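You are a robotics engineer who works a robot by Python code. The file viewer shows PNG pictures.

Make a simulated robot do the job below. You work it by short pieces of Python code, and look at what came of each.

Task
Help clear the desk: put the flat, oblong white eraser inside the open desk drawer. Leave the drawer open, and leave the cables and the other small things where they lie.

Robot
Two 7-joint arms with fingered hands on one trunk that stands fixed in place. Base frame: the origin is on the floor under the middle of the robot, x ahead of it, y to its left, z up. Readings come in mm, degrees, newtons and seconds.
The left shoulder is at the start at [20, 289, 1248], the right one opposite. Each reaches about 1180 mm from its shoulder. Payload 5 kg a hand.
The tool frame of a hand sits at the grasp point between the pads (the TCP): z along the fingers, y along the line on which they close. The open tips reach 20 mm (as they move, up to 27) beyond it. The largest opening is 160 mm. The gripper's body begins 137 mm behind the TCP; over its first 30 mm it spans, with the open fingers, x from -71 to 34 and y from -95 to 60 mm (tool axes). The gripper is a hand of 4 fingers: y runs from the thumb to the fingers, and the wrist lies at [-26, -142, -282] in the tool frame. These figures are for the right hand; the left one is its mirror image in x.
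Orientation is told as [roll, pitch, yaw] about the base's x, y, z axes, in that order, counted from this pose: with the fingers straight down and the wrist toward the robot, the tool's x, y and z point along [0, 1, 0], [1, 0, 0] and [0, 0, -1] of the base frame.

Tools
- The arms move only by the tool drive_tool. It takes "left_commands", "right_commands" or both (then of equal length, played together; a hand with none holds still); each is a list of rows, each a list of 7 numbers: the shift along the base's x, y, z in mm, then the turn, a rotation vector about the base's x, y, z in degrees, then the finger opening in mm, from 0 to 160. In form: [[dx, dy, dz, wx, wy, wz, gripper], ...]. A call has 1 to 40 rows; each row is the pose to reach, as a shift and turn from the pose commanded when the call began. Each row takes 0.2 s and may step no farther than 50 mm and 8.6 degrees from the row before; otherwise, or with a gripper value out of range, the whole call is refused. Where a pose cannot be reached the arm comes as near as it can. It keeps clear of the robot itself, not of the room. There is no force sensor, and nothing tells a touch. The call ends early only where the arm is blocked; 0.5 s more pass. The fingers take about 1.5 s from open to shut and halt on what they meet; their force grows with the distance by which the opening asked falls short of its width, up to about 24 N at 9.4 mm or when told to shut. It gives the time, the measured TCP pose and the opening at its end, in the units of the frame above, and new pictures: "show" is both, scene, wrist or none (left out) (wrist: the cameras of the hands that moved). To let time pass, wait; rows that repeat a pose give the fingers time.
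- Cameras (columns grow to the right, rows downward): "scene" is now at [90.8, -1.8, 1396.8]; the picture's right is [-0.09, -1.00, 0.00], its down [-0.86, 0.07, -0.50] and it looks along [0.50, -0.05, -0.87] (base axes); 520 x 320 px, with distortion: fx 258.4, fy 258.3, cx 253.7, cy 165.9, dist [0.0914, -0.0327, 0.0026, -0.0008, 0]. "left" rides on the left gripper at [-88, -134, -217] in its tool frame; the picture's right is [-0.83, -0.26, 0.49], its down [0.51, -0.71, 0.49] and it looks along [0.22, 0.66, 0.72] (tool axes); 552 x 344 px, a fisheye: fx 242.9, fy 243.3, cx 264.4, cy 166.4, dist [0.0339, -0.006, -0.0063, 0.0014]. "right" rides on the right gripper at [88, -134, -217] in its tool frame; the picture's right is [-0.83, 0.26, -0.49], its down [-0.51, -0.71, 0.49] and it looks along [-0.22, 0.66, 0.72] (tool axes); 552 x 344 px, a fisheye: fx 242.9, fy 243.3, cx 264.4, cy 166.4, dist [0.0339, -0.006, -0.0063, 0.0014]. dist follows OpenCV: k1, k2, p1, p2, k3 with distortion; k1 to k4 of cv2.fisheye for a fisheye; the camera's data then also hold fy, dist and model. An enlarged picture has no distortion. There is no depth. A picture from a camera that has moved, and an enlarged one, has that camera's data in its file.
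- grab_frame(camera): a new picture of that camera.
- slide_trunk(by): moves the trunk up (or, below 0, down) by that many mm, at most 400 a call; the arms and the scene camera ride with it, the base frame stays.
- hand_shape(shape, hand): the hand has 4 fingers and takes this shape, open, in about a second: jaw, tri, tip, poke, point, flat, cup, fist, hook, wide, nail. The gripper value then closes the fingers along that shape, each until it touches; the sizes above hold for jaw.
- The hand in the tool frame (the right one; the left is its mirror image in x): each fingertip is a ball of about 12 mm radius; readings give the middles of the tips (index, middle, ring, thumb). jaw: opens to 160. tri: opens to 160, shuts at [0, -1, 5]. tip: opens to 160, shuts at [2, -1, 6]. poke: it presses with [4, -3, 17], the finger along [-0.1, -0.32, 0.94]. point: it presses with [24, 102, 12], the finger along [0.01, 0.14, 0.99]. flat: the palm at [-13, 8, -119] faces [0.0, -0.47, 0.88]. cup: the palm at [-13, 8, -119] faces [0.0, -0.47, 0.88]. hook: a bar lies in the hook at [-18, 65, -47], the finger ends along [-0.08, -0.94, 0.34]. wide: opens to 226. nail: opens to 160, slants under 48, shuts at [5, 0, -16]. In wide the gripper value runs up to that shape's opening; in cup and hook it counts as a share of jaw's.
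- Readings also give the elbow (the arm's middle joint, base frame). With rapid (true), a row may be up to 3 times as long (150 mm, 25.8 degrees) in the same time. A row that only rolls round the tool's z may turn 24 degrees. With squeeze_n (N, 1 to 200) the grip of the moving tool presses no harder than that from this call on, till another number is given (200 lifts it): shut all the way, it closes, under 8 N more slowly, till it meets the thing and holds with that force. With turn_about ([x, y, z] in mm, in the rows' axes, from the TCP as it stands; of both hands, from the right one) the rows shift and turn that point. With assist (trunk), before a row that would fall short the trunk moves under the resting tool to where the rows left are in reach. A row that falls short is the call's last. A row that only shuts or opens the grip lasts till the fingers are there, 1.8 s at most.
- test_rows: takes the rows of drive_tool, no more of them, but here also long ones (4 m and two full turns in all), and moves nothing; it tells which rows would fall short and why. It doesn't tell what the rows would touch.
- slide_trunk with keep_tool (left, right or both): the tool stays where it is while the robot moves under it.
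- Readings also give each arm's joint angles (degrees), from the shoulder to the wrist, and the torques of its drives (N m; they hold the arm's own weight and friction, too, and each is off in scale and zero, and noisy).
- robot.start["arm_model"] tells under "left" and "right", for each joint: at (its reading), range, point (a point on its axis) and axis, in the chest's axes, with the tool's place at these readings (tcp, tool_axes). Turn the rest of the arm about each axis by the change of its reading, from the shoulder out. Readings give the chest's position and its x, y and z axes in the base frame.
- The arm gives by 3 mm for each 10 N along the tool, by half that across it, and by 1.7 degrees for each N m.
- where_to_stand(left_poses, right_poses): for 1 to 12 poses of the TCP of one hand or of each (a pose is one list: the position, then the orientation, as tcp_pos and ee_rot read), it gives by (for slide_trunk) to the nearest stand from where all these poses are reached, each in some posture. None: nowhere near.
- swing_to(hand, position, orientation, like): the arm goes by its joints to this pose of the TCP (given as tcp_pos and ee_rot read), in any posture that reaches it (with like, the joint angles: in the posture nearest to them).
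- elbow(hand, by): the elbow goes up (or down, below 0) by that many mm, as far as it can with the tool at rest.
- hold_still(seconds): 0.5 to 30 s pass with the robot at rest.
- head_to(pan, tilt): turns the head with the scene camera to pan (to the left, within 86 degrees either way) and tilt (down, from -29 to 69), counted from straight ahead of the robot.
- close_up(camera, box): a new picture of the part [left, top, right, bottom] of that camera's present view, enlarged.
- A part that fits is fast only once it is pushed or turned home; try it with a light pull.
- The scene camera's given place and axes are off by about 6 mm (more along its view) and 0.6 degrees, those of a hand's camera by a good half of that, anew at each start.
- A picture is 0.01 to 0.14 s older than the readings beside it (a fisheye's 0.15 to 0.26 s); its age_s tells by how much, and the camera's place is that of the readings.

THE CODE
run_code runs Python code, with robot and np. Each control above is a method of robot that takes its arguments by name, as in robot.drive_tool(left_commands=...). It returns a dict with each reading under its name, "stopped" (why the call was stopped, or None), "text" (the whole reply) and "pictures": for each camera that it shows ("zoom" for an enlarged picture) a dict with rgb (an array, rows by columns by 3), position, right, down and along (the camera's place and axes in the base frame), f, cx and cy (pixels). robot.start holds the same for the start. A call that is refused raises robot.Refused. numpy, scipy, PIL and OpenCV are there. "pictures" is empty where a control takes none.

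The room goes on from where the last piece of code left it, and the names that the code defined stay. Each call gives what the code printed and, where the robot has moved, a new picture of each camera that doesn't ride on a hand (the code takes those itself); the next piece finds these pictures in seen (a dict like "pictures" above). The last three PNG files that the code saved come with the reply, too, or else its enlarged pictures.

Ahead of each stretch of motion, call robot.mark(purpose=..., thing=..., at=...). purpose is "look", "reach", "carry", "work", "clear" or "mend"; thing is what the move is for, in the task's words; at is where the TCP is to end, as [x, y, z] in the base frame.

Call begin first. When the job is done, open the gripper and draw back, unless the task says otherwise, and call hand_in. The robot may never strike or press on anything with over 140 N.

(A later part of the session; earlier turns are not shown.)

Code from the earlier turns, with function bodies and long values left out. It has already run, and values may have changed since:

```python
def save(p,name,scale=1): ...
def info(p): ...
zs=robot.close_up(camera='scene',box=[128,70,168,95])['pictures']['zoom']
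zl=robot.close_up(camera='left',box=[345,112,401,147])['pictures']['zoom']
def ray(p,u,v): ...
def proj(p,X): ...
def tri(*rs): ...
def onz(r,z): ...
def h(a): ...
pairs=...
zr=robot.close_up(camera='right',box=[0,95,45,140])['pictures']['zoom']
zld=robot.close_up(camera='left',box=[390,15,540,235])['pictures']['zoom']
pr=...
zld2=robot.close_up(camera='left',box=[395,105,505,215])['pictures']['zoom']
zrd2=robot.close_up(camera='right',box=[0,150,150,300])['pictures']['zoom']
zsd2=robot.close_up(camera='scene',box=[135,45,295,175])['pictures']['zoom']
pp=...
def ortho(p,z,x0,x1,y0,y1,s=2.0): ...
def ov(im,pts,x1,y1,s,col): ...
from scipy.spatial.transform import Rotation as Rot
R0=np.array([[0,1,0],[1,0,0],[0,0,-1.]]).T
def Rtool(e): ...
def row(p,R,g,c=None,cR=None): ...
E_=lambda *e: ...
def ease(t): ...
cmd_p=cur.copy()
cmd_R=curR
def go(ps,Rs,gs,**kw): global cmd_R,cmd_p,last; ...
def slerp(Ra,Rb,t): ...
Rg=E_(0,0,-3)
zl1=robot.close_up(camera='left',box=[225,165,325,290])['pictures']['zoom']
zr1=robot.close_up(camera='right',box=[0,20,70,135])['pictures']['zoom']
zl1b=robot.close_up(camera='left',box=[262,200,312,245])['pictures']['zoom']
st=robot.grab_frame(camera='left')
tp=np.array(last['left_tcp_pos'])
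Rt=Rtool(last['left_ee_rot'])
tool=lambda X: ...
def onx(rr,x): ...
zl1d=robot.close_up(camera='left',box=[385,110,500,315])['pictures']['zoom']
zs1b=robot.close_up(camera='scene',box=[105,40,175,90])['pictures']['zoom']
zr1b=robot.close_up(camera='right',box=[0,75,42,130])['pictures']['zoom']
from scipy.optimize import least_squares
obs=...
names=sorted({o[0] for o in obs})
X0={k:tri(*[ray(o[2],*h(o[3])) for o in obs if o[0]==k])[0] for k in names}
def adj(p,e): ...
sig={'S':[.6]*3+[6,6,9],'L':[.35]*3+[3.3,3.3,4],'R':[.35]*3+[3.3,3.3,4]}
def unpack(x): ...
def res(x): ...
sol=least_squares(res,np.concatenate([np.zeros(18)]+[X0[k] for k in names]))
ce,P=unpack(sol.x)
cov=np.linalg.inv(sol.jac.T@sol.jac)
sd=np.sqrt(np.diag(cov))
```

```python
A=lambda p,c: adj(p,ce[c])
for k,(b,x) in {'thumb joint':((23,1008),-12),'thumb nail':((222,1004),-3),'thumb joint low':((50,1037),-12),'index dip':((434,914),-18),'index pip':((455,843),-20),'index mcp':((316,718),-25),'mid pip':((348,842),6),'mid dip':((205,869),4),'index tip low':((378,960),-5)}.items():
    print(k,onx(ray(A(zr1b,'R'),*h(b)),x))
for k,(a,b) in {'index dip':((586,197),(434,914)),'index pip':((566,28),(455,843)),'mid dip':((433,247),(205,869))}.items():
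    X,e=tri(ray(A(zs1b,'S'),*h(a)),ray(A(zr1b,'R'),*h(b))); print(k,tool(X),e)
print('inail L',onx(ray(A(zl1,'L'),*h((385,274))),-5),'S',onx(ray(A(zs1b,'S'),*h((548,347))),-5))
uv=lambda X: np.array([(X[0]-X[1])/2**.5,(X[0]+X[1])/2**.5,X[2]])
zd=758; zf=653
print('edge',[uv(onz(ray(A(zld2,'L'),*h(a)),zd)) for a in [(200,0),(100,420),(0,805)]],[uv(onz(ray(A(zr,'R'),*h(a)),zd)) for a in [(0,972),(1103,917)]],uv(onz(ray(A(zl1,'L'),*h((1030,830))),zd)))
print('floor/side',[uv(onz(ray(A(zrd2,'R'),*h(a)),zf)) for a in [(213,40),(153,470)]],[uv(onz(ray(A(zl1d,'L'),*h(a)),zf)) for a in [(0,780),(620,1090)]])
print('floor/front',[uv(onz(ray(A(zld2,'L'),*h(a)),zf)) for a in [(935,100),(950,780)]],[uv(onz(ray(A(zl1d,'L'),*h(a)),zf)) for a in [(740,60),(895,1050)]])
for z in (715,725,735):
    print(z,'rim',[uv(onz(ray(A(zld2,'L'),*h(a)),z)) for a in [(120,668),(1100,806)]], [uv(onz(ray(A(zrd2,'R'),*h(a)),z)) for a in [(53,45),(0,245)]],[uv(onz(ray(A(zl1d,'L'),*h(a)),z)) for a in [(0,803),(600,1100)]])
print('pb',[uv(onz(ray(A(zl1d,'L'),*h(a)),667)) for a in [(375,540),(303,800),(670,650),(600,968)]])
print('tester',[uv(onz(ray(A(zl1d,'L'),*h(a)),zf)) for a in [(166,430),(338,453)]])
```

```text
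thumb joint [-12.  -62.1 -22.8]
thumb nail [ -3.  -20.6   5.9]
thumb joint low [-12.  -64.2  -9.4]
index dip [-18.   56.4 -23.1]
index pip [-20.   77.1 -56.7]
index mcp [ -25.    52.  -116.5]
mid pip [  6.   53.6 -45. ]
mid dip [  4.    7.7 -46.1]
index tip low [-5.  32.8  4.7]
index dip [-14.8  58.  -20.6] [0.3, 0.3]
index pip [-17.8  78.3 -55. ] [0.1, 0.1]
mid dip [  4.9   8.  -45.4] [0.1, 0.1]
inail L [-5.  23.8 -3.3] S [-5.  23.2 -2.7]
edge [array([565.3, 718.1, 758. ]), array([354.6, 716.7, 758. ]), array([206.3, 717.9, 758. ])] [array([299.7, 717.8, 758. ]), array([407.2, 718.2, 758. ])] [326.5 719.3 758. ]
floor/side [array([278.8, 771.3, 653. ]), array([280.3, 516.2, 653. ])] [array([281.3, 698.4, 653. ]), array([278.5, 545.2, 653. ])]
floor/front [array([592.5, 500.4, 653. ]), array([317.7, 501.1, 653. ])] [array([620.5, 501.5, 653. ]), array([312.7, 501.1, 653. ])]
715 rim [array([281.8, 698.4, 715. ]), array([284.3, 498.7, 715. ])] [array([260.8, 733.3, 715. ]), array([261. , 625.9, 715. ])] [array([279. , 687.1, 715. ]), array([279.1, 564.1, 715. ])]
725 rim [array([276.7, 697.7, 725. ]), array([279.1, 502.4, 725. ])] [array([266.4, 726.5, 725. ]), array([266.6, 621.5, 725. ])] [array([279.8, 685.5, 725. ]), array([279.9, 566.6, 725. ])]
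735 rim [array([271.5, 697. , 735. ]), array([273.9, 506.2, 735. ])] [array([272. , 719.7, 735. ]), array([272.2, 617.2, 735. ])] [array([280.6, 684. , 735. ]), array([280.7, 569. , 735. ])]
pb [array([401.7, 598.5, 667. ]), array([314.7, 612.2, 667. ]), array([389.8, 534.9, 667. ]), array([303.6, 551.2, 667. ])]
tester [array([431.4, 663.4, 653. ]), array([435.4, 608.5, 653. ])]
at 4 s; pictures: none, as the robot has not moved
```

```python
def seg(a,b,ra,rb,n=5): return [(*(np.array(a)+(np.array(b)-np.array(a))*t),ra+(rb-ra)*t) for t in np.linspace(0,1,n)]
H=[]
H+=seg((-2.4,-30,-16.5),(0,-61,-23),12.5,14)+seg((-4,-61,-23),(5,-61,-23),14,14,2)+seg((0,-61,-23),(0,-63,-79),14,20)+seg((0,-63,-79),(5,-68,-137),20,27)
H+=seg((-5,28,-15.3),(-6,57,-21),12.5,12)+seg((-6,57,-21),(-8,77,-55),12,13)+seg((-8,77,-55),(-12,52,-116),13,17)
for x,zz in((18,0),(48,-6)):
    H+=seg((x,52,-116+zz),(x,56,-45+zz),17,14)+seg((x,56,-45+zz),(x,8,-45+zz),14,14)+seg((x,8,-45+zz),(x-2,-8,-76+zz),14,13)
for x in(-16,18,53): H+=seg((x,42,-135),(x,-40,-160),18,18)
H=np.array(H)
def boxd(Q,c,half,ang=0):
    d=Q-np.array(c); ca,sa=np.cos(ang),np.sin(ang)
    d=np.stack([d[...,0]*ca+d[...,1]*sa,-d[...,0]*sa+d[...,1]*ca,d[...,2]],-1)
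    q=np.abs(d)-np.array(half); return np.linalg.norm(np.maximum(q,0),axis=-1)+np.minimum(q.max(-1),0)
pz=lambda a,z=zf+8: uv(onz(ray(A(zld,'L'),*h(a)),z))
print('usb',pz((757,452)),pz((794,445)),'clip',pz((805,441)),pz((842,430)),'pad',pz((779,400)),pz((829,391)),pz((832,417)),pz((781,425)),'marker',pz((836,508)),pz((849,449)),'tester',pz((770,470),670),pz((809,470),670))
OB={'desk':((500,918,748),(600,200,10),0),'side':((273,700,692),(7,210,42),0),'far':((800,700,692),(7,210,42),0),'front':((535,486,692),(290,15,48),0),
'pb':((352.5,574,660),(46,33,8),np.radians(-9)),'tester':((481,638,662),(49,28,9.5),np.radians(3)),'usb':((601,672,657),(10,29,4),np.radians(5)),'clip':((625,605,661),(18,30,9),0),'markers':((510,555,661),(75,32,9),0),'pad':((723,640,658),(42,42,6),0),'pencil':((680,540,657),(90,18,4),0)}
Muv=np.array([[1,-1,0],[1,1,0],[0,0,2**.5]])/2**.5
ER=np.array([(x,y,0) for x in np.linspace(-27,27,5) for y in(-11,0,11)])
def clear(c,yaw,lean,detail=False,pitch=0):
    R=Muv@Rtool([lean,pitch,yaw]); 
    T=np.array([c[0],c[1],zf+4])-R@np.array([-4,-1,-5]) # pinch point 4 mm over the floor
    Q=T+H[:,:3]@R.T
    Qe=np.array([c[0],c[1],zf+5])+ER@(Muv@Rtool([0,0,yaw])).T
    out={k:min((boxd(Q,*b)-H[:,3]).min(),boxd(Qe,*b).min()) for k,b in OB.items()}
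    return ({k:round(float(v),1) for k,v in out.items() if v<30},Muv.T@T) if detail else min(out.values())
for lean in (0,10,15,20,25):
    best=[]
    for yaw in range(-100,61,10):
        b=max((clear((u,v),yaw,lean),u,v) for u in list(range(340,400,5))+list(range(540,590,10)) for v in range(625,711,5))
        best.append((round(float(b[0]),1),yaw,b[1],b[2]))
    print(lean,sorted(best)[::-1][:6])
```

```text
usb [592.  698.5 661. ] [604.1 640.6 661. ] clip [612.8 625.1 661. ] [633.8 575.4 661. ] pad [753.3 678.9 661. ] [755.8 598.8 661. ] [673.8 590.5 661. ] [668.1 667.  661. ] marker [447.7 575.2 661. ] [582.5 564.8 661. ] tester [530.  670.9 670. ] [526.3 614.9 670. ]
0 [(5.5, -70, 360, 650), (4.5, -80, 370, 645), (1.4, -90, 385, 640), (1.1, -60, 360, 650), (-0.9, -30, 360, 635), (-1.4, -50, 360, 655)]
10 [(7.7, -80, 365, 655), (4.1, -70, 365, 650), (3.4, -90, 380, 650), (1.4, -100, 395, 645), (0.7, -60, 365, 635), (0.2, -30, 360, 645)]
15 [(6.5, -80, 370, 655), (4.7, -90, 380, 655), (1.8, -100, 395, 645), (1.1, -70, 370, 640), (-0.1, -20, 350, 650), (-0.1, -60, 365, 655)]
20 [(5.4, -90, 380, 660), (3.2, -80, 370, 675), (2.7, -100, 390, 655), (1.6, -70, 370, 640), (0.6, -20, 350, 650), (0.2, -30, 355, 660)]
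25 [(6.0, -90, 380, 665), (3.3, -80, 375, 655), (3.3, -100, 395, 650), (1.4, -20, 350, 655), (1.3, -30, 355, 665), (-1.2, -10, 345, 655)]
at 4 s; pictures: none, as the robot has not moved
```

```python
from scipy.optimize import minimize
H2=np.vstack([H,np.array(seg((3,-64,-98),(5,-68,-137),25,27))])
ERc=np.array([(x-4,y-1,z) for x in np.linspace(-27,27,5) for y in(-11,11) for z in(-1,-11.3)])
def clear2(q,detail=False):
    u,v,yaw,lean,pitch=q
    R=Muv@Rtool([lean,pitch,yaw])
    Qe=ERc@R.T; Q=H2[:,:3]@R.T
    low=min(Qe[:,2].min(),(Q[:,2]-H2[:,3]).min())
    T=np.array([u,v,zf-low]); Q=Q+T; Qe=Qe+T
    out={k:min((boxd(Q,*b)-H2[:,3]).min(),boxd(Qe,*b).min()) for k,b in OB.items()}
    if detail: return {k:round(float(v),1) for k,v in out.items() if v<30},Muv.T@T,'eraser mid over floor',round(Qe[:,2].mean()-5.15-zf,1)
    return min(v+(0 if k in('desk','side','front','far') else 5) for k,v in out.items())
rng=np.random.default_rng(0)
for ml,mp in((0,0),(6,4),(10,6),(14,8)):
    R_=[]
    for i in range(14):
        y0=[-75,-85,-60,-25,0,30,45][i%7]
        s_=minimize(lambda q:-clear2(q),[365+rng.normal()*8,650+rng.normal()*8,y0,ml*.7,0],method='Nelder-Mead',bounds=[(300,420),(600,720),(-110,60),(-ml,ml+1e-6),(-mp,mp+1e-6)],options=dict(maxfev=500,initial_simplex=None))
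        R_.append((-s_.fun,s_.x))
    R_.sort(key=lambda a:-a[0])
    for f,x in R_[:2]: print(ml,mp,round(f,1),x,clear2(x,True))
for yaw,lean,pitch in((-78,10,4),(-85,10,4)):
    Rp=E_(lean,pitch,yaw)
    rows=[row([807,321,757],E_(0,0,-3),36,cmd_p,cmd_R),row([807,321,790],E_(0,0,-3),36,cmd_p,cmd_R),row([722,205,780],Rp,36,cmd_p,cmd_R),row([722,205,655],Rp,36,cmd_p,cmd_R)]
    print(robot.test_rows(left_commands=rows)['text'])
print(robot.start['right_tcp_pos'])
```

```text
0 0 11.2 [366.9 646.5 -74.3   0.    0. ] ({'desk': 11.2, 'side': 11.2, 'pb': 6.2, 'tester': 6.2, 'markers': 19.1}, array([716.6, 197.7, 652. ]), 'eraser mid over floor', np.float64(-0.0))
0 0 11.2 [366.9 646.5 -74.3   0.    0. ] ({'desk': 11.2, 'side': 11.2, 'pb': 6.2, 'tester': 6.2, 'markers': 19.1}, array([716.6, 197.7, 652. ]), 'eraser mid over floor', np.float64(-0.0))
6 4 12.6 [370.2 651.7 -77.7   6.   -0. ] ({'desk': 12.6, 'side': 12.6, 'pb': 7.6, 'tester': 7.8, 'markers': 20.1}, array([722.6, 199. , 655.2]), 'eraser mid over floor', np.float64(2.8))
6 4 12.4 [369.5 650.3 -76.7   4.4   0. ] ({'desk': 12.4, 'side': 12.4, 'pb': 7.4, 'tester': 7.4, 'markers': 19.7}, array([721.1, 198.6, 654.4]), 'eraser mid over floor', np.float64(2.1))
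10 6 13.1 [372.6 654.6 -80.1  10.    0. ] ({'desk': 13.1, 'side': 13.1, 'pb': 8.2, 'tester': 8.3, 'markers': 20.6}, array([726.3, 199.4, 657.4]), 'eraser mid over floor', np.float64(4.6))
10 6 13.0 [372.7 654.7 -80.1  10.   -0. ] ({'desk': 13.0, 'side': 13.2, 'pb': 8.4, 'tester': 8.1, 'markers': 20.6}, array([726.5, 199.4, 657.4]), 'eraser mid over floor', np.float64(4.6))
14 8 13.2 [374.  656.  -81.5  12.2  -0. ] ({'desk': 13.2, 'side': 13.2, 'pb': 8.4, 'tester': 8.6, 'markers': 20.8}, array([728.3, 199.4, 658.6]), 'eraser mid over floor', np.float64(5.6))
14 8 13.2 [372.9 654.7 -80.3  10.3   0. ] ({'desk': 13.2, 'side': 13.2, 'pb': 8.2, 'tester': 8.2, 'markers': 20.5}, array([726.6, 199.3, 657.6]), 'eraser mid over floor', np.float64(4.8))
every row is in reach
left fingertips at the last pose, as now bent (base frame): [[720.0, 171.0, 669.0], [723.0, 204.0, 733.0], [748.0, 213.0, 751.0], [708.0, 231.0, 676.0]]
every row is in reach
left fingertips at the last pose, as now bent (base frame): [[716.0, 171.0, 669.0], [723.0, 204.0, 733.0], [749.0, 210.0, 751.0], [712.0, 233.0, 676.0]]
[798.7, -138.9, 935.3]
at 4 s; pictures: scene
```

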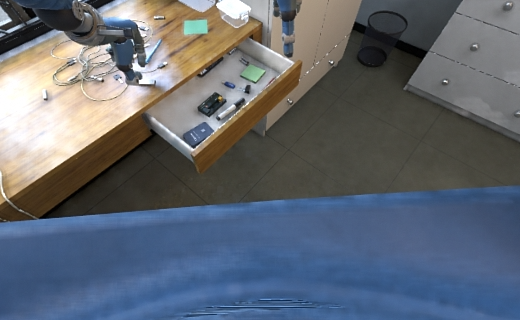

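```python
robot.mark(purpose='reach',thing='white eraser',at=[807,319,756])
p0=cmd_p.copy(); tgt=np.array([807.3,319.3,755.0])
fr=[.15,.42,.68,.86,.96,1]
ps=[np.r_[(p0+(tgt-p0)*min(1,f*1.6))[:2],p0[2]+(tgt[2]-p0[2])*f] for f in fr]
o=go(ps,[Rg]*len(ps),[36]*len(ps))
zl2=robot.close_up(camera='left',box=[215,160,315,280])['pictures']['zoom']; save(zl2,'z1.png',2)
zs2=robot.close_up(camera='scene',box=[115,55,180,100])['pictures']['zoom']; save(zs2,'z2.png',2)
zr2=robot.close_up(camera='right',box=[5,90,50,135])['pictures']['zoom']; save(zr2,'z3.png',2)
```

```text
None {'left_tcp_pos': [806.0, 316.9, 757.3], 'left_ee_rot': [0.2, -0.1, -3.0], 'left_finger_gap': 36.1, 'left_shape': 'nail', 'left_fingertips': [[-4.9, 29.6, -15.3], [16.3, -6.1, -74.2], [45.0, -11.7, -86.5], [-2.4, -31.5, -16.5]], 'left_joint angles': [114.4, 7.4, 0.5, 87.6, -15.1, 10.8, 5.0], 'left_joint torques': [33.91, -0.23, -0.65, -17.77, 0.47, 2.15, 0.15], 'left_elbow': [437.9, 345.6, 1399.2]}
at 6 s; pictures: scene, z1.png, z2.png, z3.png
```

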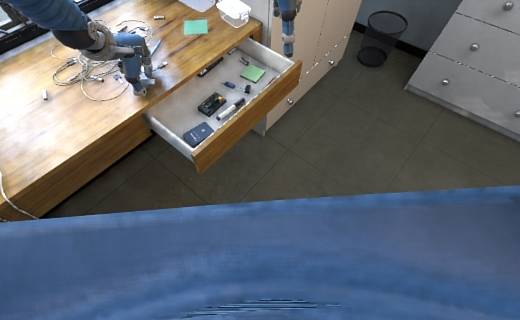

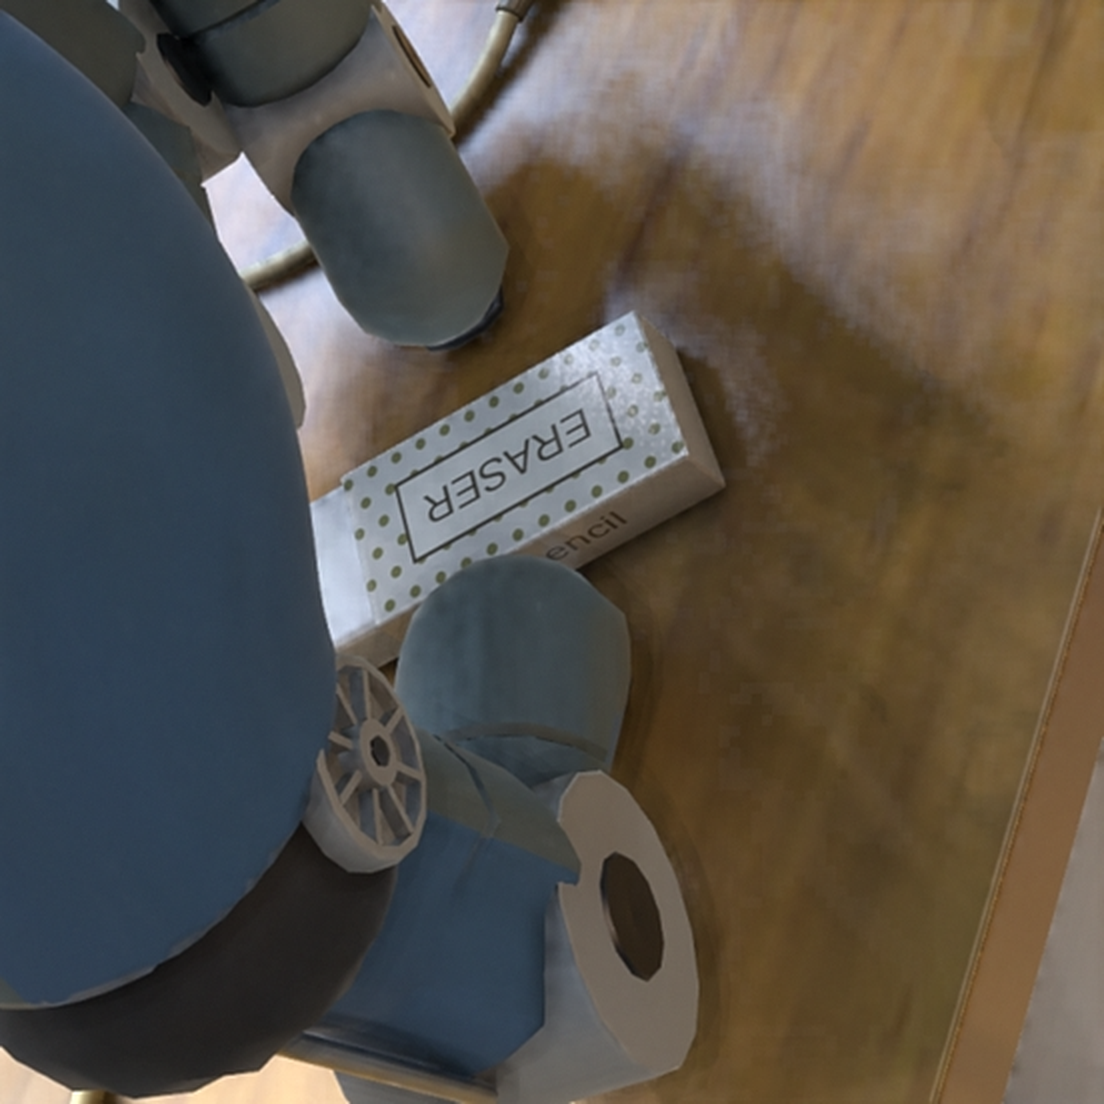

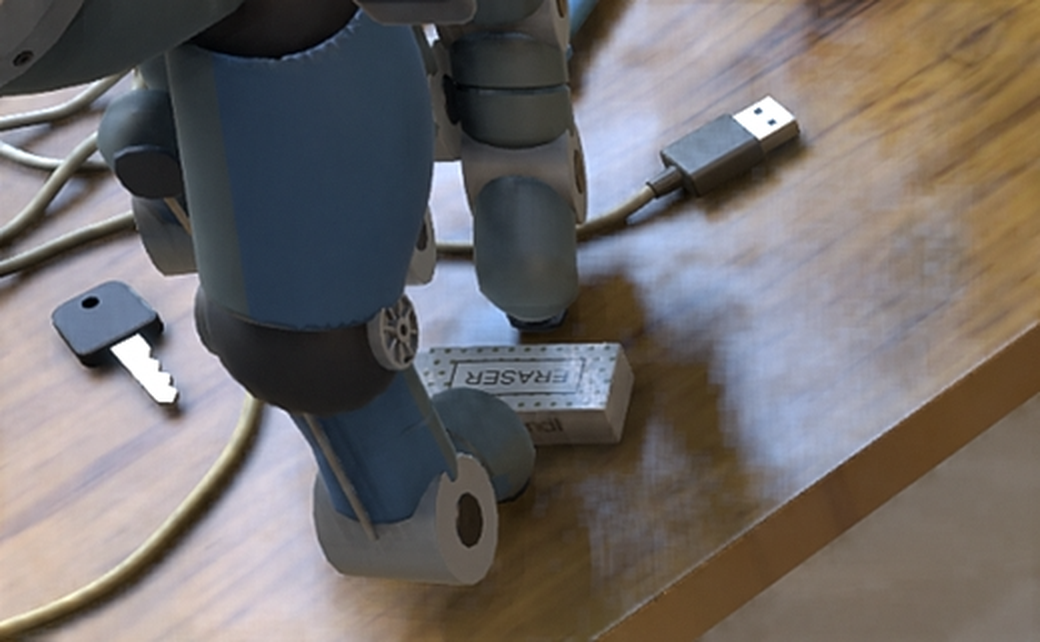

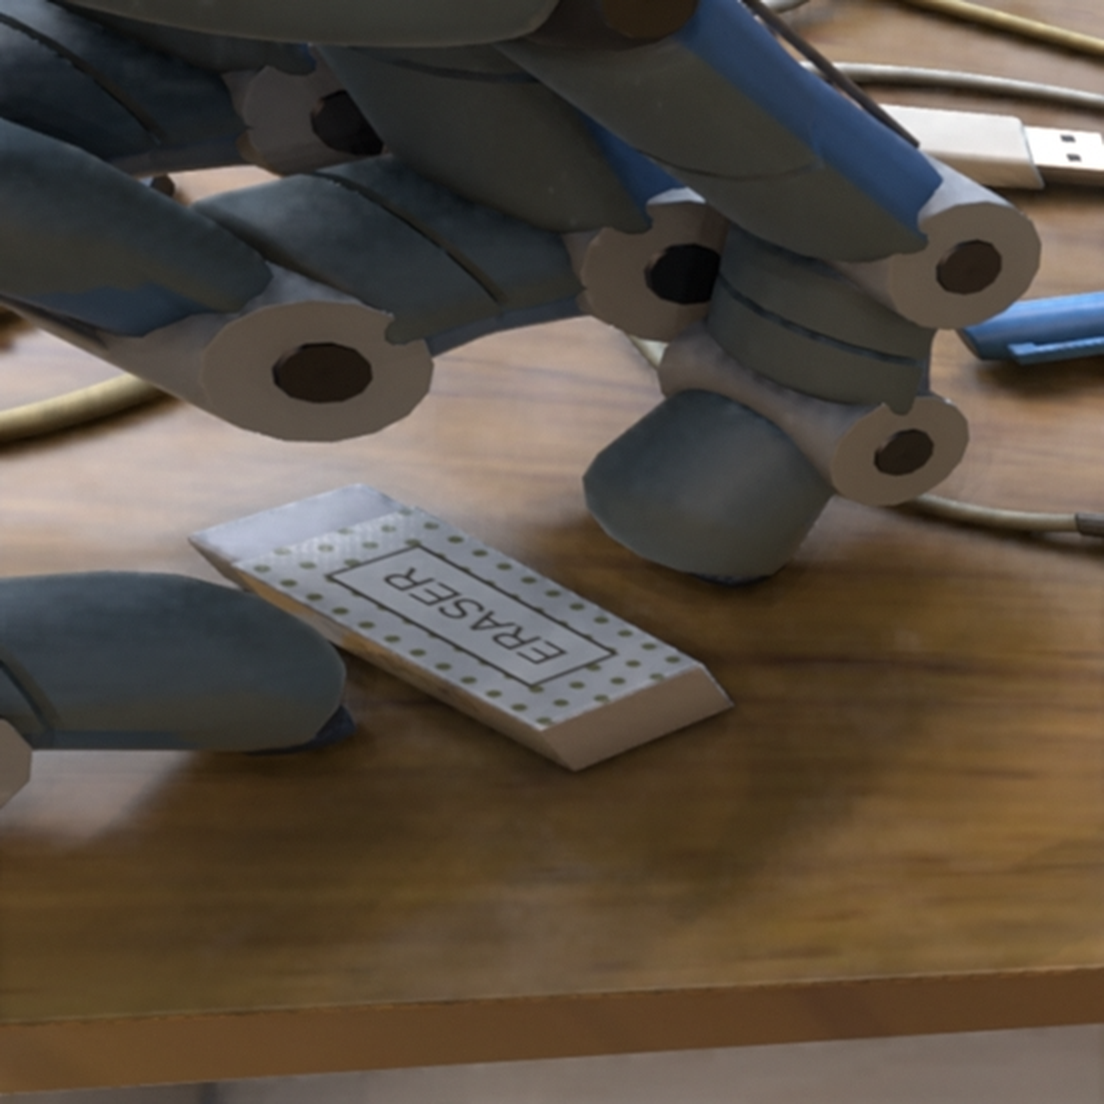

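```python
tp=np.array(last['left_tcp_pos']); Rt=Rtool(last['left_ee_rot'])
new={'far-right top':((635,312),(617,344),(703,664)),'near-right top':((689,454),(606,408),(544,728)),'near-right bottom':((725,485),(619,442),(574,770)),'inail2':((470,337),(540,328),(735,584)),'tj2':((632,917),(469,519),None),'idip2':((411,55),(579,170),(903,452))}
for k,(a,b,c) in new.items():
    obs.append((k,'L',zl2,a,4)); obs.append((k,'S',zs2,b,4))
    if c: obs.append((k,'R',zr2,c,4 if k!='inail2' else 12))
names=sorted({o[0] for o in obs})
X0={k:P[k] if k in P else tri(*[ray(A(o[2],o[1]),*h(o[3])) for o in obs if o[0]==k])[0] for k in names}
sol=least_squares(res,np.concatenate([sol.x[:18]]+[X0[k] for k in names]))
ce,P=unpack(sol.x); print(sol.cost*2,len(sol.fun)-len(sol.x)); print({c:np.round(v,2).tolist() for c,v in ce.items()})
for k in names: print(k,P[k],tool(P[k]))
print('thumb nail',onx(ray(A(zr2,'R'),*h((350,730))),-3),onx(ray(A(zr2,'R'),*h((290,754))),-6))
```

```text
52.481844125297364 81
{'S': [0.13, -0.64, -0.72, -4.79, 3.53, 0.21], 'L': [0.49, 0.29, -0.33, 3.13, -0.83, -0.39], 'R': [0.1, 0.02, 0.08, 0.16, -2.38, -1.16]}
far sleeve top [817.9 332.1 769. ] [ 15.9  11.1 -11.6]
far-left top [817.4 340.3 767.8] [ 24.   10.2 -10.4]
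far-right top [815.2 287.  769.2] [-29.3  10.7 -12. ]
idip2 [862.  298.1 781.8] [-15.7  57.  -24.4]
inail [841.8 320.5 794.7] [  5.6  35.6 -37.3]
inail2 [837.2 313.7 754.6] [-1.6 31.3  2.7]
near sleeve bottom [795.7 333.4 758.5] [ 16.  -11.1  -1.2]
near sleeve top [795.7 333.4 768.7] [ 16.  -11.1 -11.4]
near-left top [797.2 341.4 767.5] [ 24.1 -10.  -10.2]
near-right bottom [793.2 287.9 759. ] [-29.6 -11.2  -1.8]
near-right top [793.5 287.9 769.1] [-29.6 -10.9 -11.9]
pb button [666.6 140.  668.8] [-184.3 -130.1   87.7]
pencil end [796.  -38.5 657.9] [-355.8    8.5   98.2]
plus [775.6 129.3 670.6] [-189.3  -20.7   86. ]
tester corner bottom [738.  122.4 654.2] [-198.2  -57.9  102.3]
tj [744.3 313.4 825.4] [ -6.5 -61.3 -68.2]
tj2 [744.2 308.2 782.5] [-11.8 -61.2 -25.4]
tw [742.4 306.9 882. ] [ -12.9  -62.8 -124.9]
usb tip [915.7  69.7 656.6] [-241.5  122.3  100. ]
thumb nail [ -3.  -22.    4.2] [ -6.  -30.1   1.2]
at 6 s; pictures: none, as the robot has not moved
```

```python
p=cmd_p+[0.5,0.5,-2.2]
o=go([p,p],[Rg]*2,[36,0],squeeze_n=5)
zl3=robot.close_up(camera='left',box=[215,160,315,280])['pictures']['zoom']; save(zl3,'z1.png',1.5)
zr3=robot.close_up(camera='right',box=[5,90,50,135])['pictures']['zoom']; save(zr3,'z2.png',1.5)
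```

```text
None {'left_tcp_pos': [806.7, 318.2, 757.3], 'left_ee_rot': [0.2, -0.2, -3.0], 'left_finger_gap': 14.0, 'left_shape': 'nail', 'left_fingertips': [[-7.0, 14.4, -15.0], [15.1, -5.7, -82.4], [45.2, -10.1, -95.3], [-2.4, -28.4, -16.7]], 'left_joint angles': [114.2, 7.5, 0.6, 87.3, -15.2, 10.8, 5.0], 'left_joint torques': [33.43, 0.79, 0.18, -17.77, 0.13, 2.21, 0.08], 'left_elbow': [439.2, 347.0, 1397.8]}
at 8 s; pictures: scene, z1.png, z2.png
```

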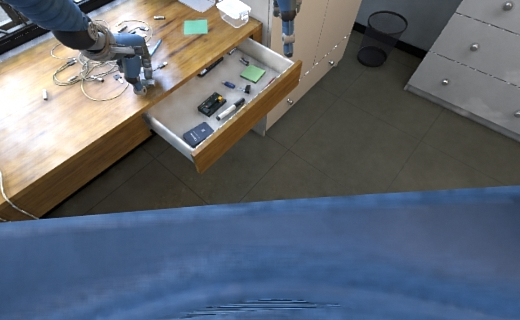

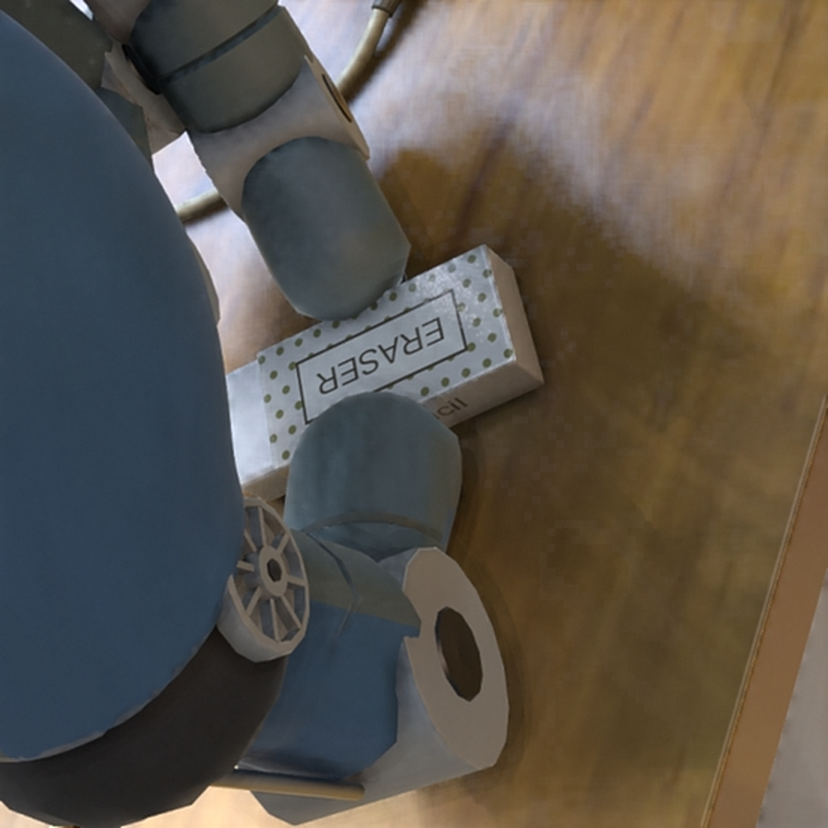

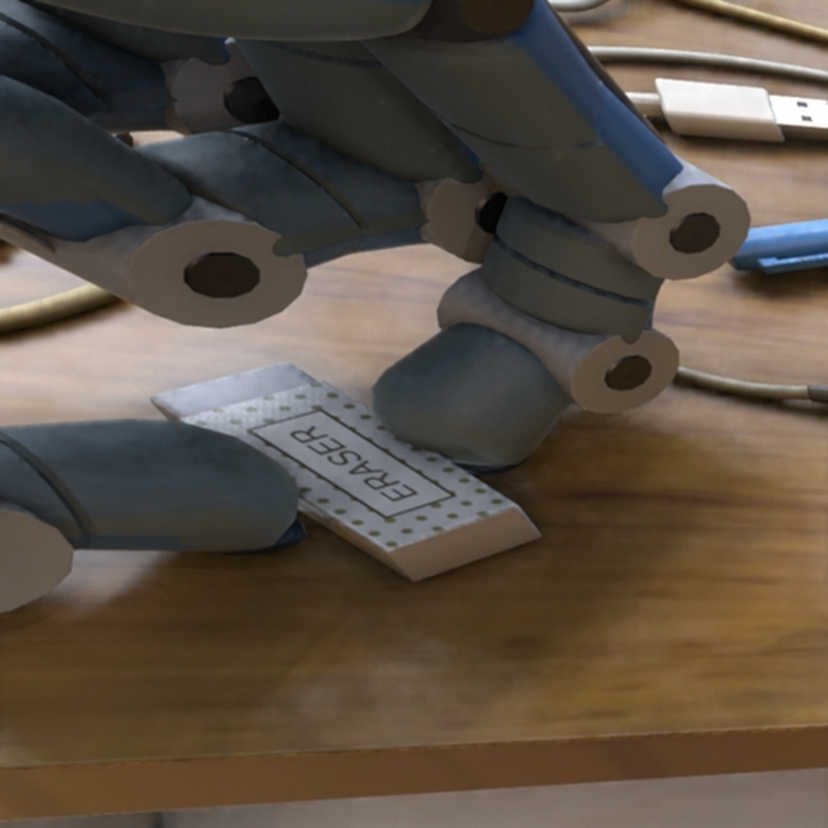

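```python
tp=np.array(last['left_tcp_pos']); Rt=Rtool(last['left_ee_rot'])
g=lambda a:((a[0]+.5)/1.5-.5,(a[1]+.5)/1.5-.5)
for k,(a,b) in {'far-right top':((485,245),(518,506)),'near-right top':((516,358),(391,550)),'near-right bottom':((544,381),(415,581))}.items():
    X,e=tri(ray(A(zl3,'L'),*g(a)),ray(A(zr3,'R'),*g(b))); print(k,X,tool(X),e)
zr3b=robot.close_up(camera='right',box=[8,102,36,130])['pictures']['zoom']; save(zr3b,'z1.png',2)
zs3=robot.close_up(camera='scene',box=[130,68,165,95])['pictures']['zoom']; save(zs3,'z2.png',2)
zl3b=robot.close_up(camera='left',box=[245,195,295,245])['pictures']['zoom']; save(zl3b,'z3.png',2)
```

```text
far-right top [810.7 284.7 770.3] [-33.2   5.8 -13.1] [0.4, 0.4]
near-right top [789.6 287.2 770.5] [-31.8 -15.4 -13.3] [0.2, 0.2]
near-right bottom [789.  287.  760.8] [-32.1 -16.   -3.7] [0.0, 0.0]
at 8 s; pictures: z1.png, z2.png, z3.png
```

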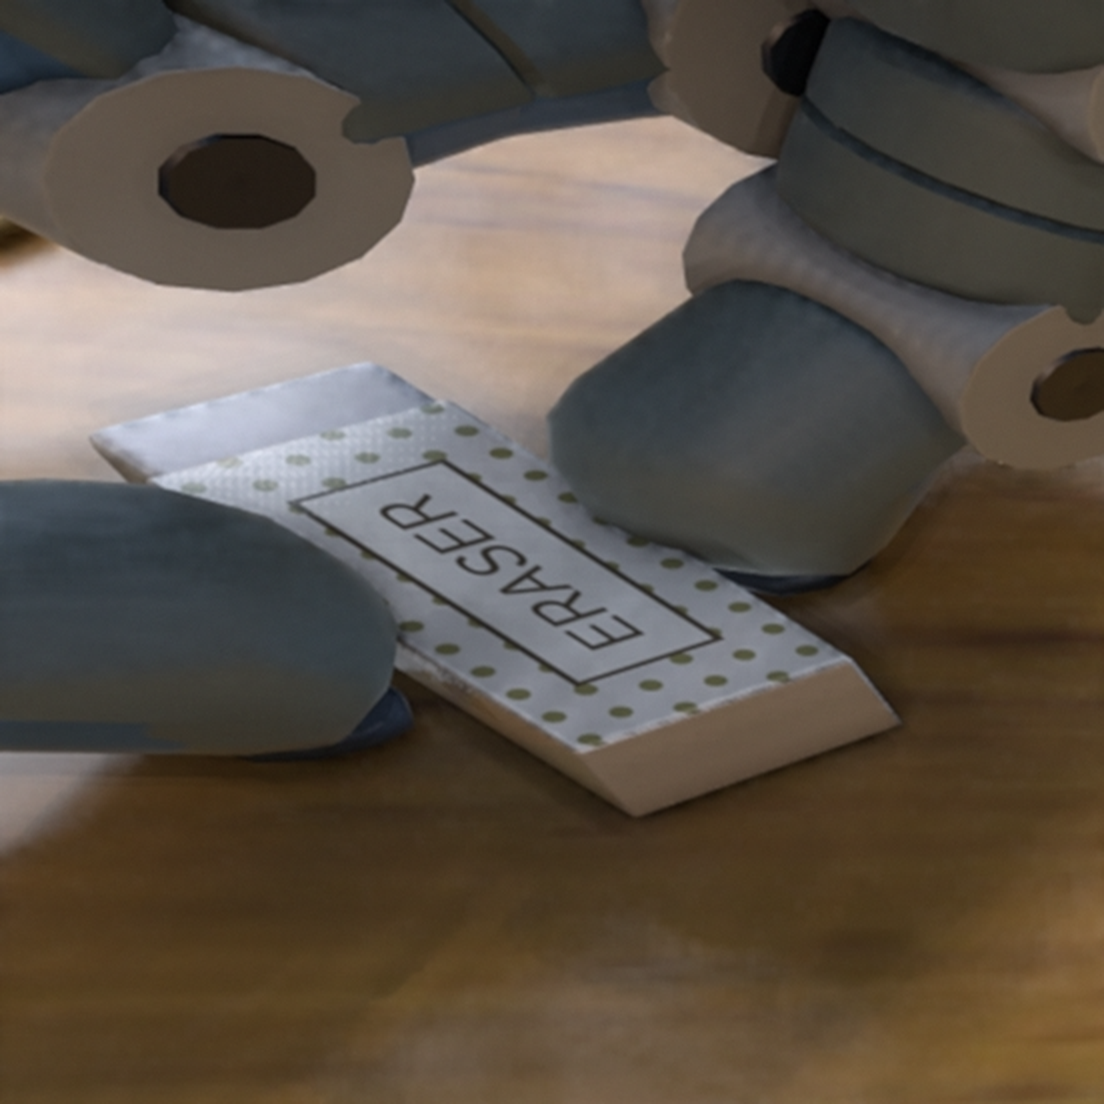

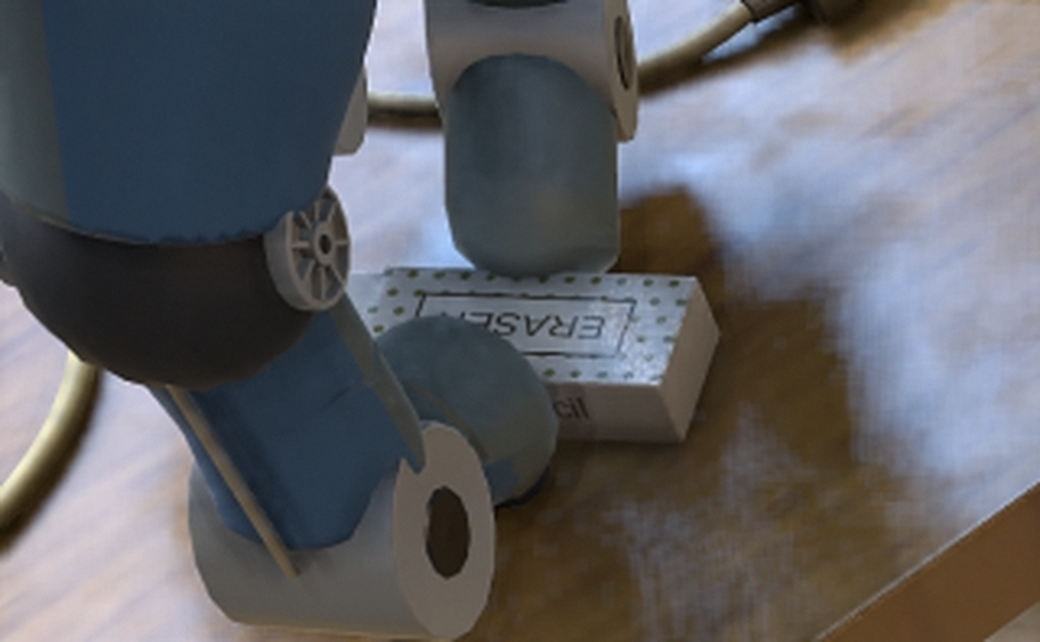

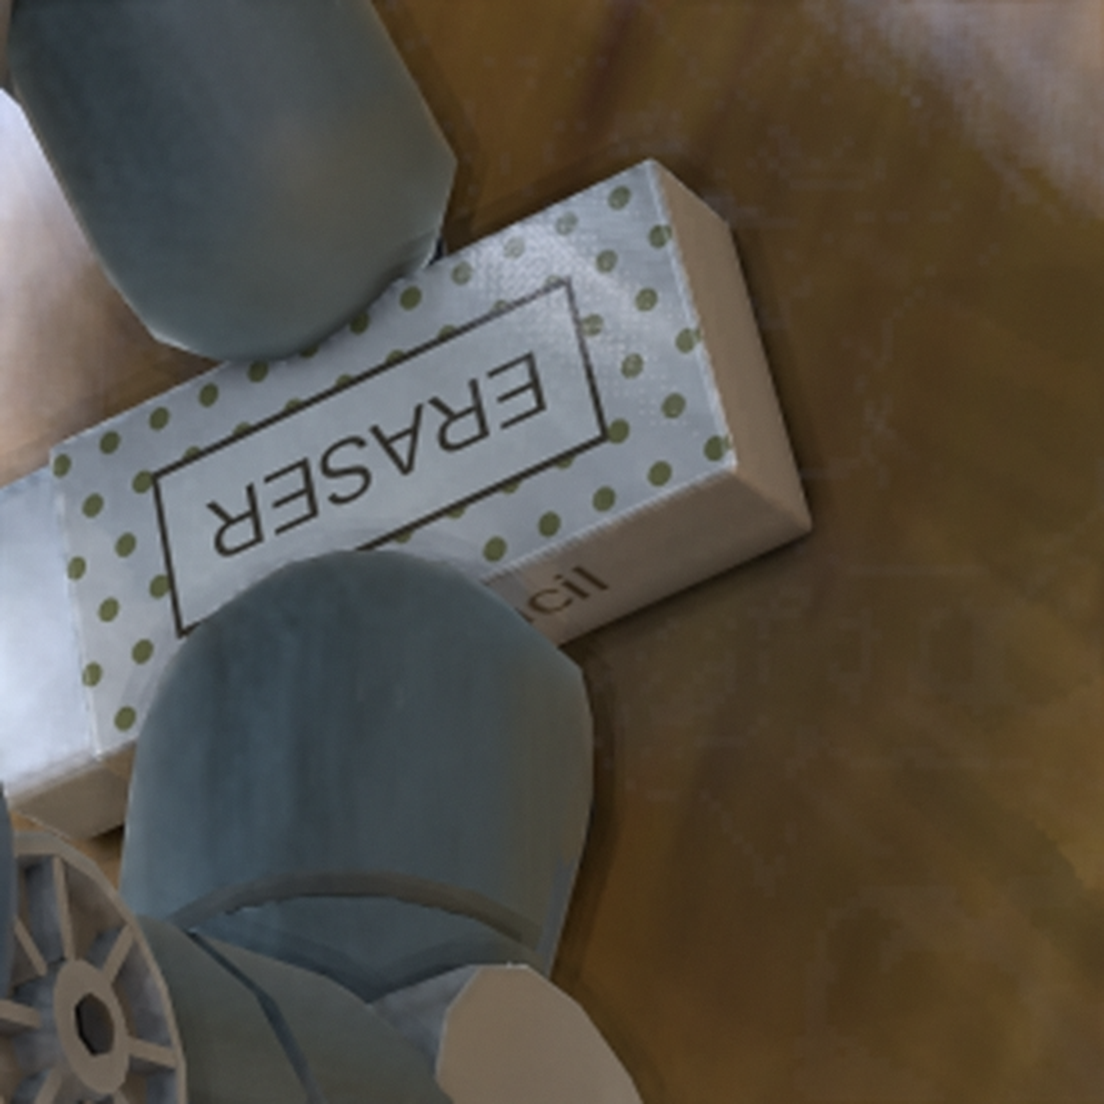

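```python
robot.mark(purpose='carry',thing='white eraser',at=[718,200,653])
p0=cmd_p.copy()
ps=[p0+[0,0,d] for d in (6,14,22,30,36)]
o=go(ps,[Rg]*5,[0]*5)
zl4=robot.close_up(camera='left',box=[215,160,315,280])['pictures']['zoom']; save(zl4,'z1.png',2)
zr4=robot.close_up(camera='right',box=[5,82,50,127])['pictures']['zoom']; save(zr4,'z2.png',2)
zs4=robot.close_up(camera='scene',box=[110,45,175,95])['pictures']['zoom']; save(zs4,'z3.png',2)
```

```text
None {'left_tcp_pos': [806.4, 317.2, 792.5], 'left_ee_rot': [0.3, 0.0, -3.0], 'left_finger_gap': 13.4, 'left_shape': 'nail', 'left_fingertips': [[-6.2, 17.1, -14.6], [15.0, -5.0, -87.6], [44.8, -8.0, -99.7], [-2.4, -28.4, -16.7]], 'left_joint angles': [118.1, 7.5, 0.5, 89.4, -15.2, 8.8, 4.9], 'left_joint torques': [33.96, 0.28, -0.5, -19.51, 0.38, 2.56, 0.34], 'left_elbow': [427.0, 346.6, 1427.0]}
at 10 s; pictures: scene, z1.png, z2.png, z3.png
```

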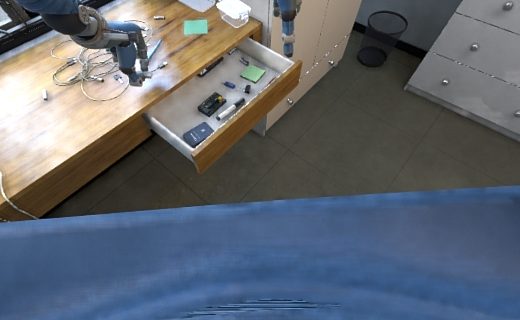

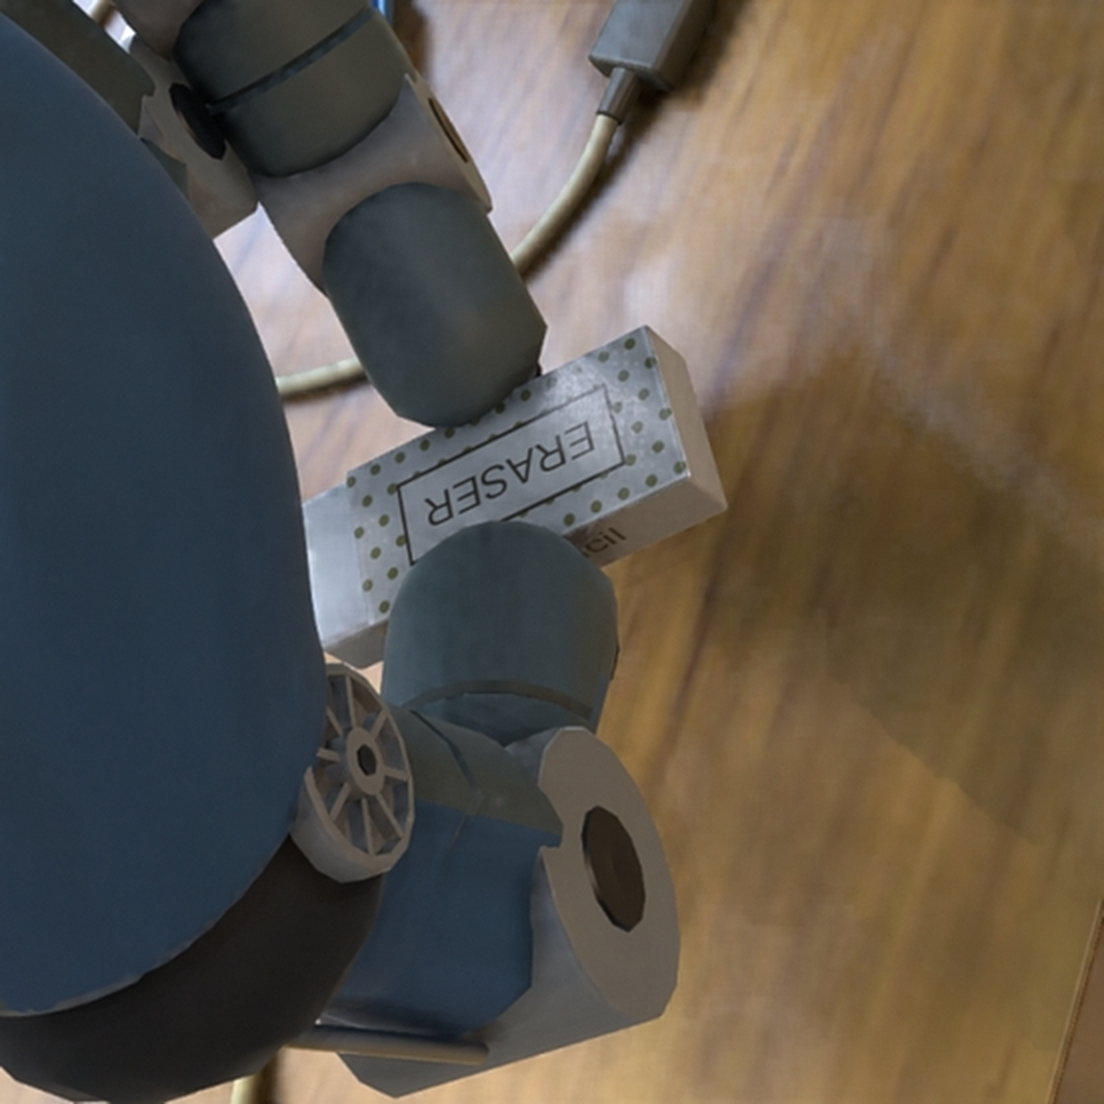

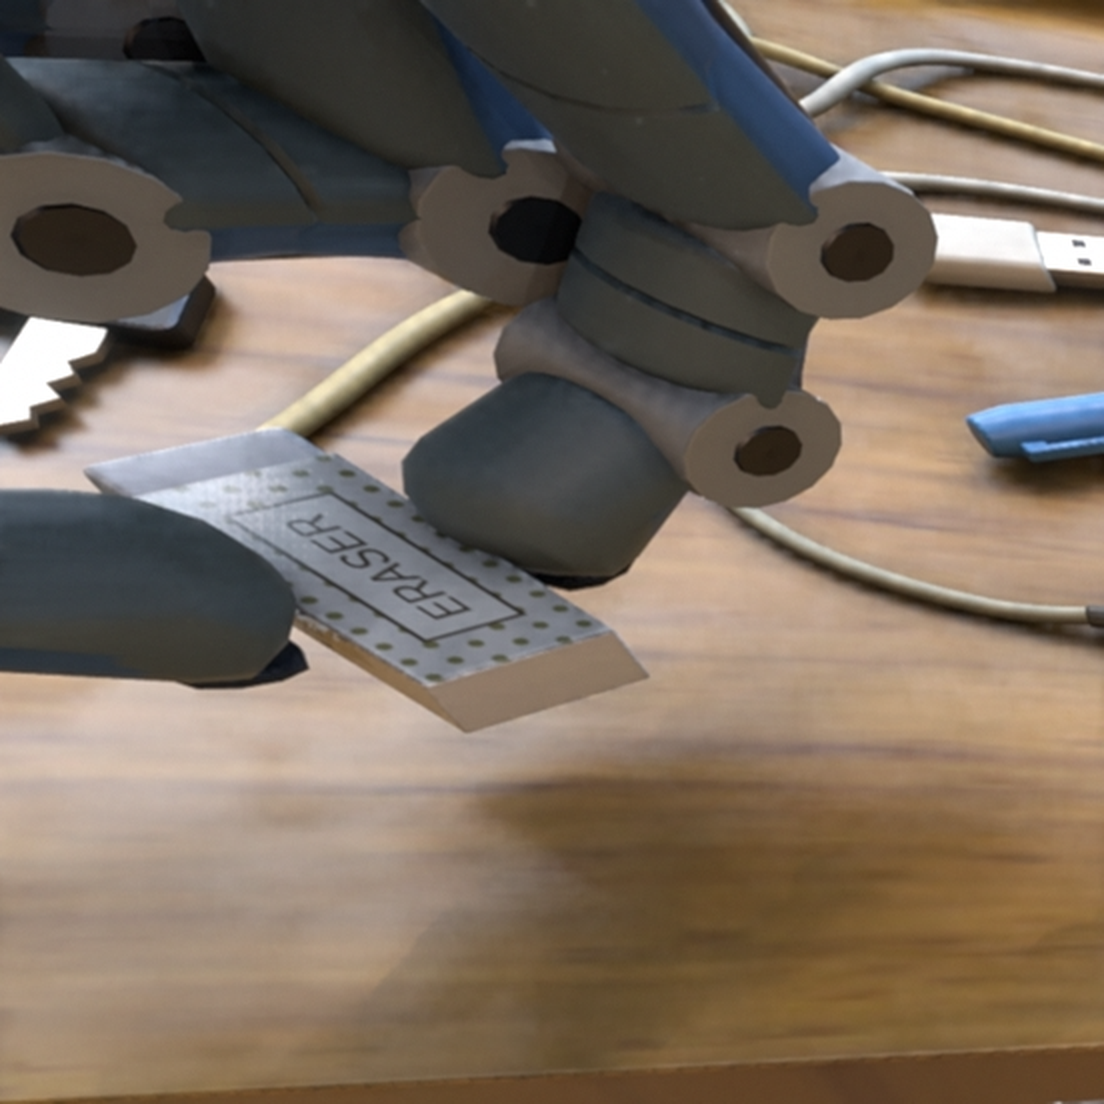

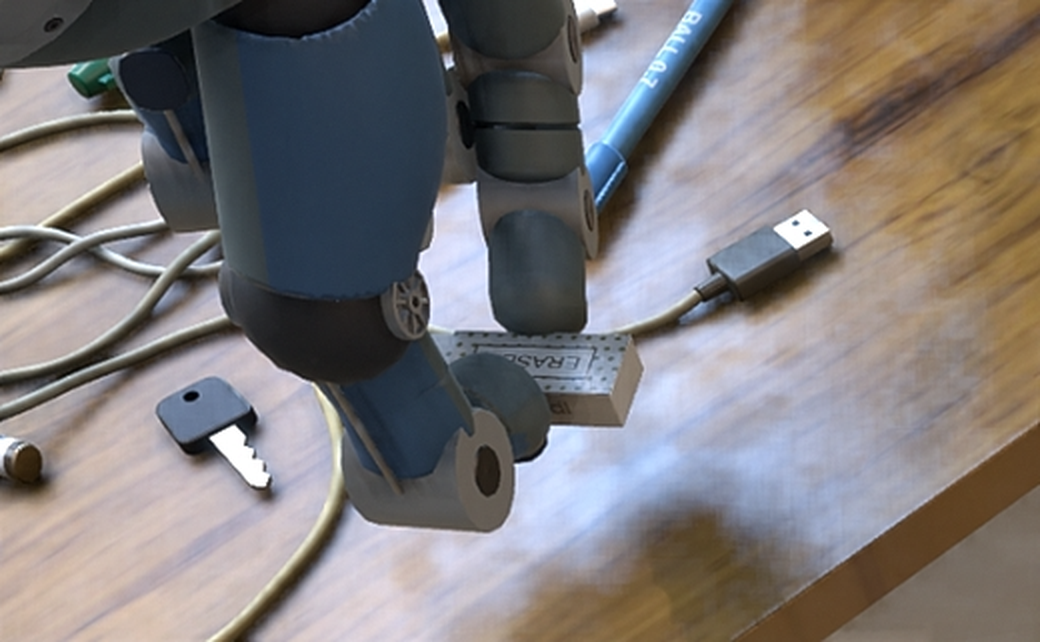

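```python
zd=759; zf=654
off=np.array(last['left_tcp_pos'])-cmd_p; print(off)
def pathclear(p,R):
    M=Muv@R.as_matrix()@R0; T=Muv@p
    Q=T+H2[:,:3]@M.T; Qe=T+ERc@M.T
    out={k:min((boxd(Q,*b)-H2[:,3]).min(),boxd(Qe,*b).min()) for k,b in OB.items()}
    k=min(out,key=out.get); return k,round(float(out[k]),1)
place=np.array([718.5,197.5,0]); Rp=E_(2,0,-75.5)
print(clear2([*uv(place)[:2],-75.5,2,0],True))
p0=np.array(last['left_tcp_pos'])
def trap(n,r=2.5):
    t=np.arange(n)+.5; v=np.minimum(1,np.minimum(t/r,(n-t)/r)); return np.cumsum(v)/v.sum()
fx=list(trap(11))+[1]*4
zz=[794,796,796,795,794,792,789,784,777,766,751,732,712,697,690]
ps=[np.r_[(p0+(place-p0)*f)[:2],z] for f,z in zip(fx,zz)]
Rs=[slerp(Rg,Rp,f) for f in fx]
for p,R in zip(ps,Rs): print(p,R.as_euler('xyz',degrees=True),pathclear(p,R))
print(robot.test_rows(left_commands=[row(p-off,R,0,cmd_p,cmd_R) for p,R in zip(ps,Rs)])['text'])
```

```text
[-1.4 -2.6  3.7]
({'desk': 12.2, 'side': 12.7, 'pb': 6.8, 'tester': 7.2, 'markers': 19.1}, array([718.5, 197.5, 654.1]), 'eraser mid over floor', np.float64(0.9))
[804.4 314.4 794. ] [ 0.  -0.  -4.7] ('desk', 37.0)
[798.2 306.1 796. ] [ 0.2 -0.1 -9.7] ('desk', 38.9)
[788.  292.1 796. ] [  0.4  -0.2 -18.2] ('desk', 38.7)
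[777.8 278.2 795. ] [  0.6  -0.3 -26.6] ('desk', 37.7)
[767.6 264.3 794. ] [  0.9  -0.3 -35. ] ('desk', 36.9)
[757.3 250.4 792. ] [  1.1  -0.3 -43.5] ('desk', 35.1)
[747.1 236.5 789. ] [  1.4  -0.3 -51.9] ('desk', 32.5)
[736.9 222.6 784. ] [  1.6  -0.2 -60.3] ('desk', 31.1)
[726.7 208.6 777. ] [  1.8  -0.1 -68.8] ('desk', 36.6)
[720.5 200.3 766. ] [  2.   -0.  -73.8] ('desk', 31.9)
[718.5 197.5 751. ] [  2.    0.  -75.5] ('desk', 25.2)
[718.5 197.5 732. ] [  2.    0.  -75.5] ('desk', 21.7)
[718.5 197.5 712. ] [  2.    0.  -75.5] ('side', 19.4)
[718.5 197.5 697. ] [  2.    0.  -75.5] ('desk', 19.1)
[718.5 197.5 690. ] [  2.    0.  -75.5] ('side', 17.8)
every row is in reach
left fingertips at the last pose, as now bent (base frame): [[716.0, 180.0, 704.0], [729.0, 206.0, 777.0], [756.0, 216.0, 790.0], [708.0, 224.0, 706.0]]
at 10 s; pictures: scene
```

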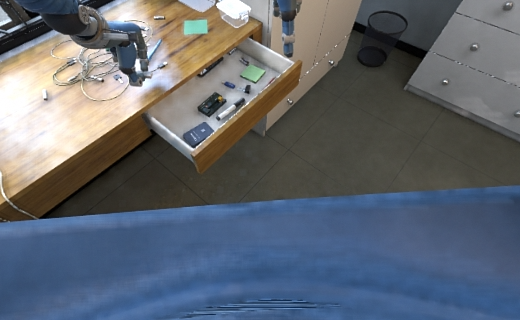

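```python
o=go([p-off for p in ps],Rs,[0]*len(ps))
l5=robot.grab_frame(camera='left')['pictures']['left']; save(l5,'z1.png',2)
zr5=robot.close_up(camera='right',box=[0,130,110,270])['pictures']['zoom']; save(zr5,'z2.png',2)
zs5=robot.close_up(camera='scene',box=[125,60,245,160])['pictures']['zoom']; save(zs5,'z3.png',2)
```

```text
None {'left_tcp_pos': [718.5, 197.4, 686.3], 'left_ee_rot': [1.9, -0.4, -75.4], 'left_finger_gap': 13.4, 'left_shape': 'nail', 'left_fingertips': [[-6.2, 17.1, -14.6], [15.0, -5.0, -87.6], [44.8, -8.0, -99.7], [-2.4, -28.4, -16.7]], 'left_joint angles': [84.1, 36.5, 61.6, 74.7, -46.0, -31.9, -67.5], 'left_joint torques': [33.33, 4.21, 17.47, -1.63, 2.74, 0.7, 0.48], 'left_elbow': [394.8, 529.8, 1194.0]}
at 13 s; pictures: scene, z1.png, z2.png, z3.png
```

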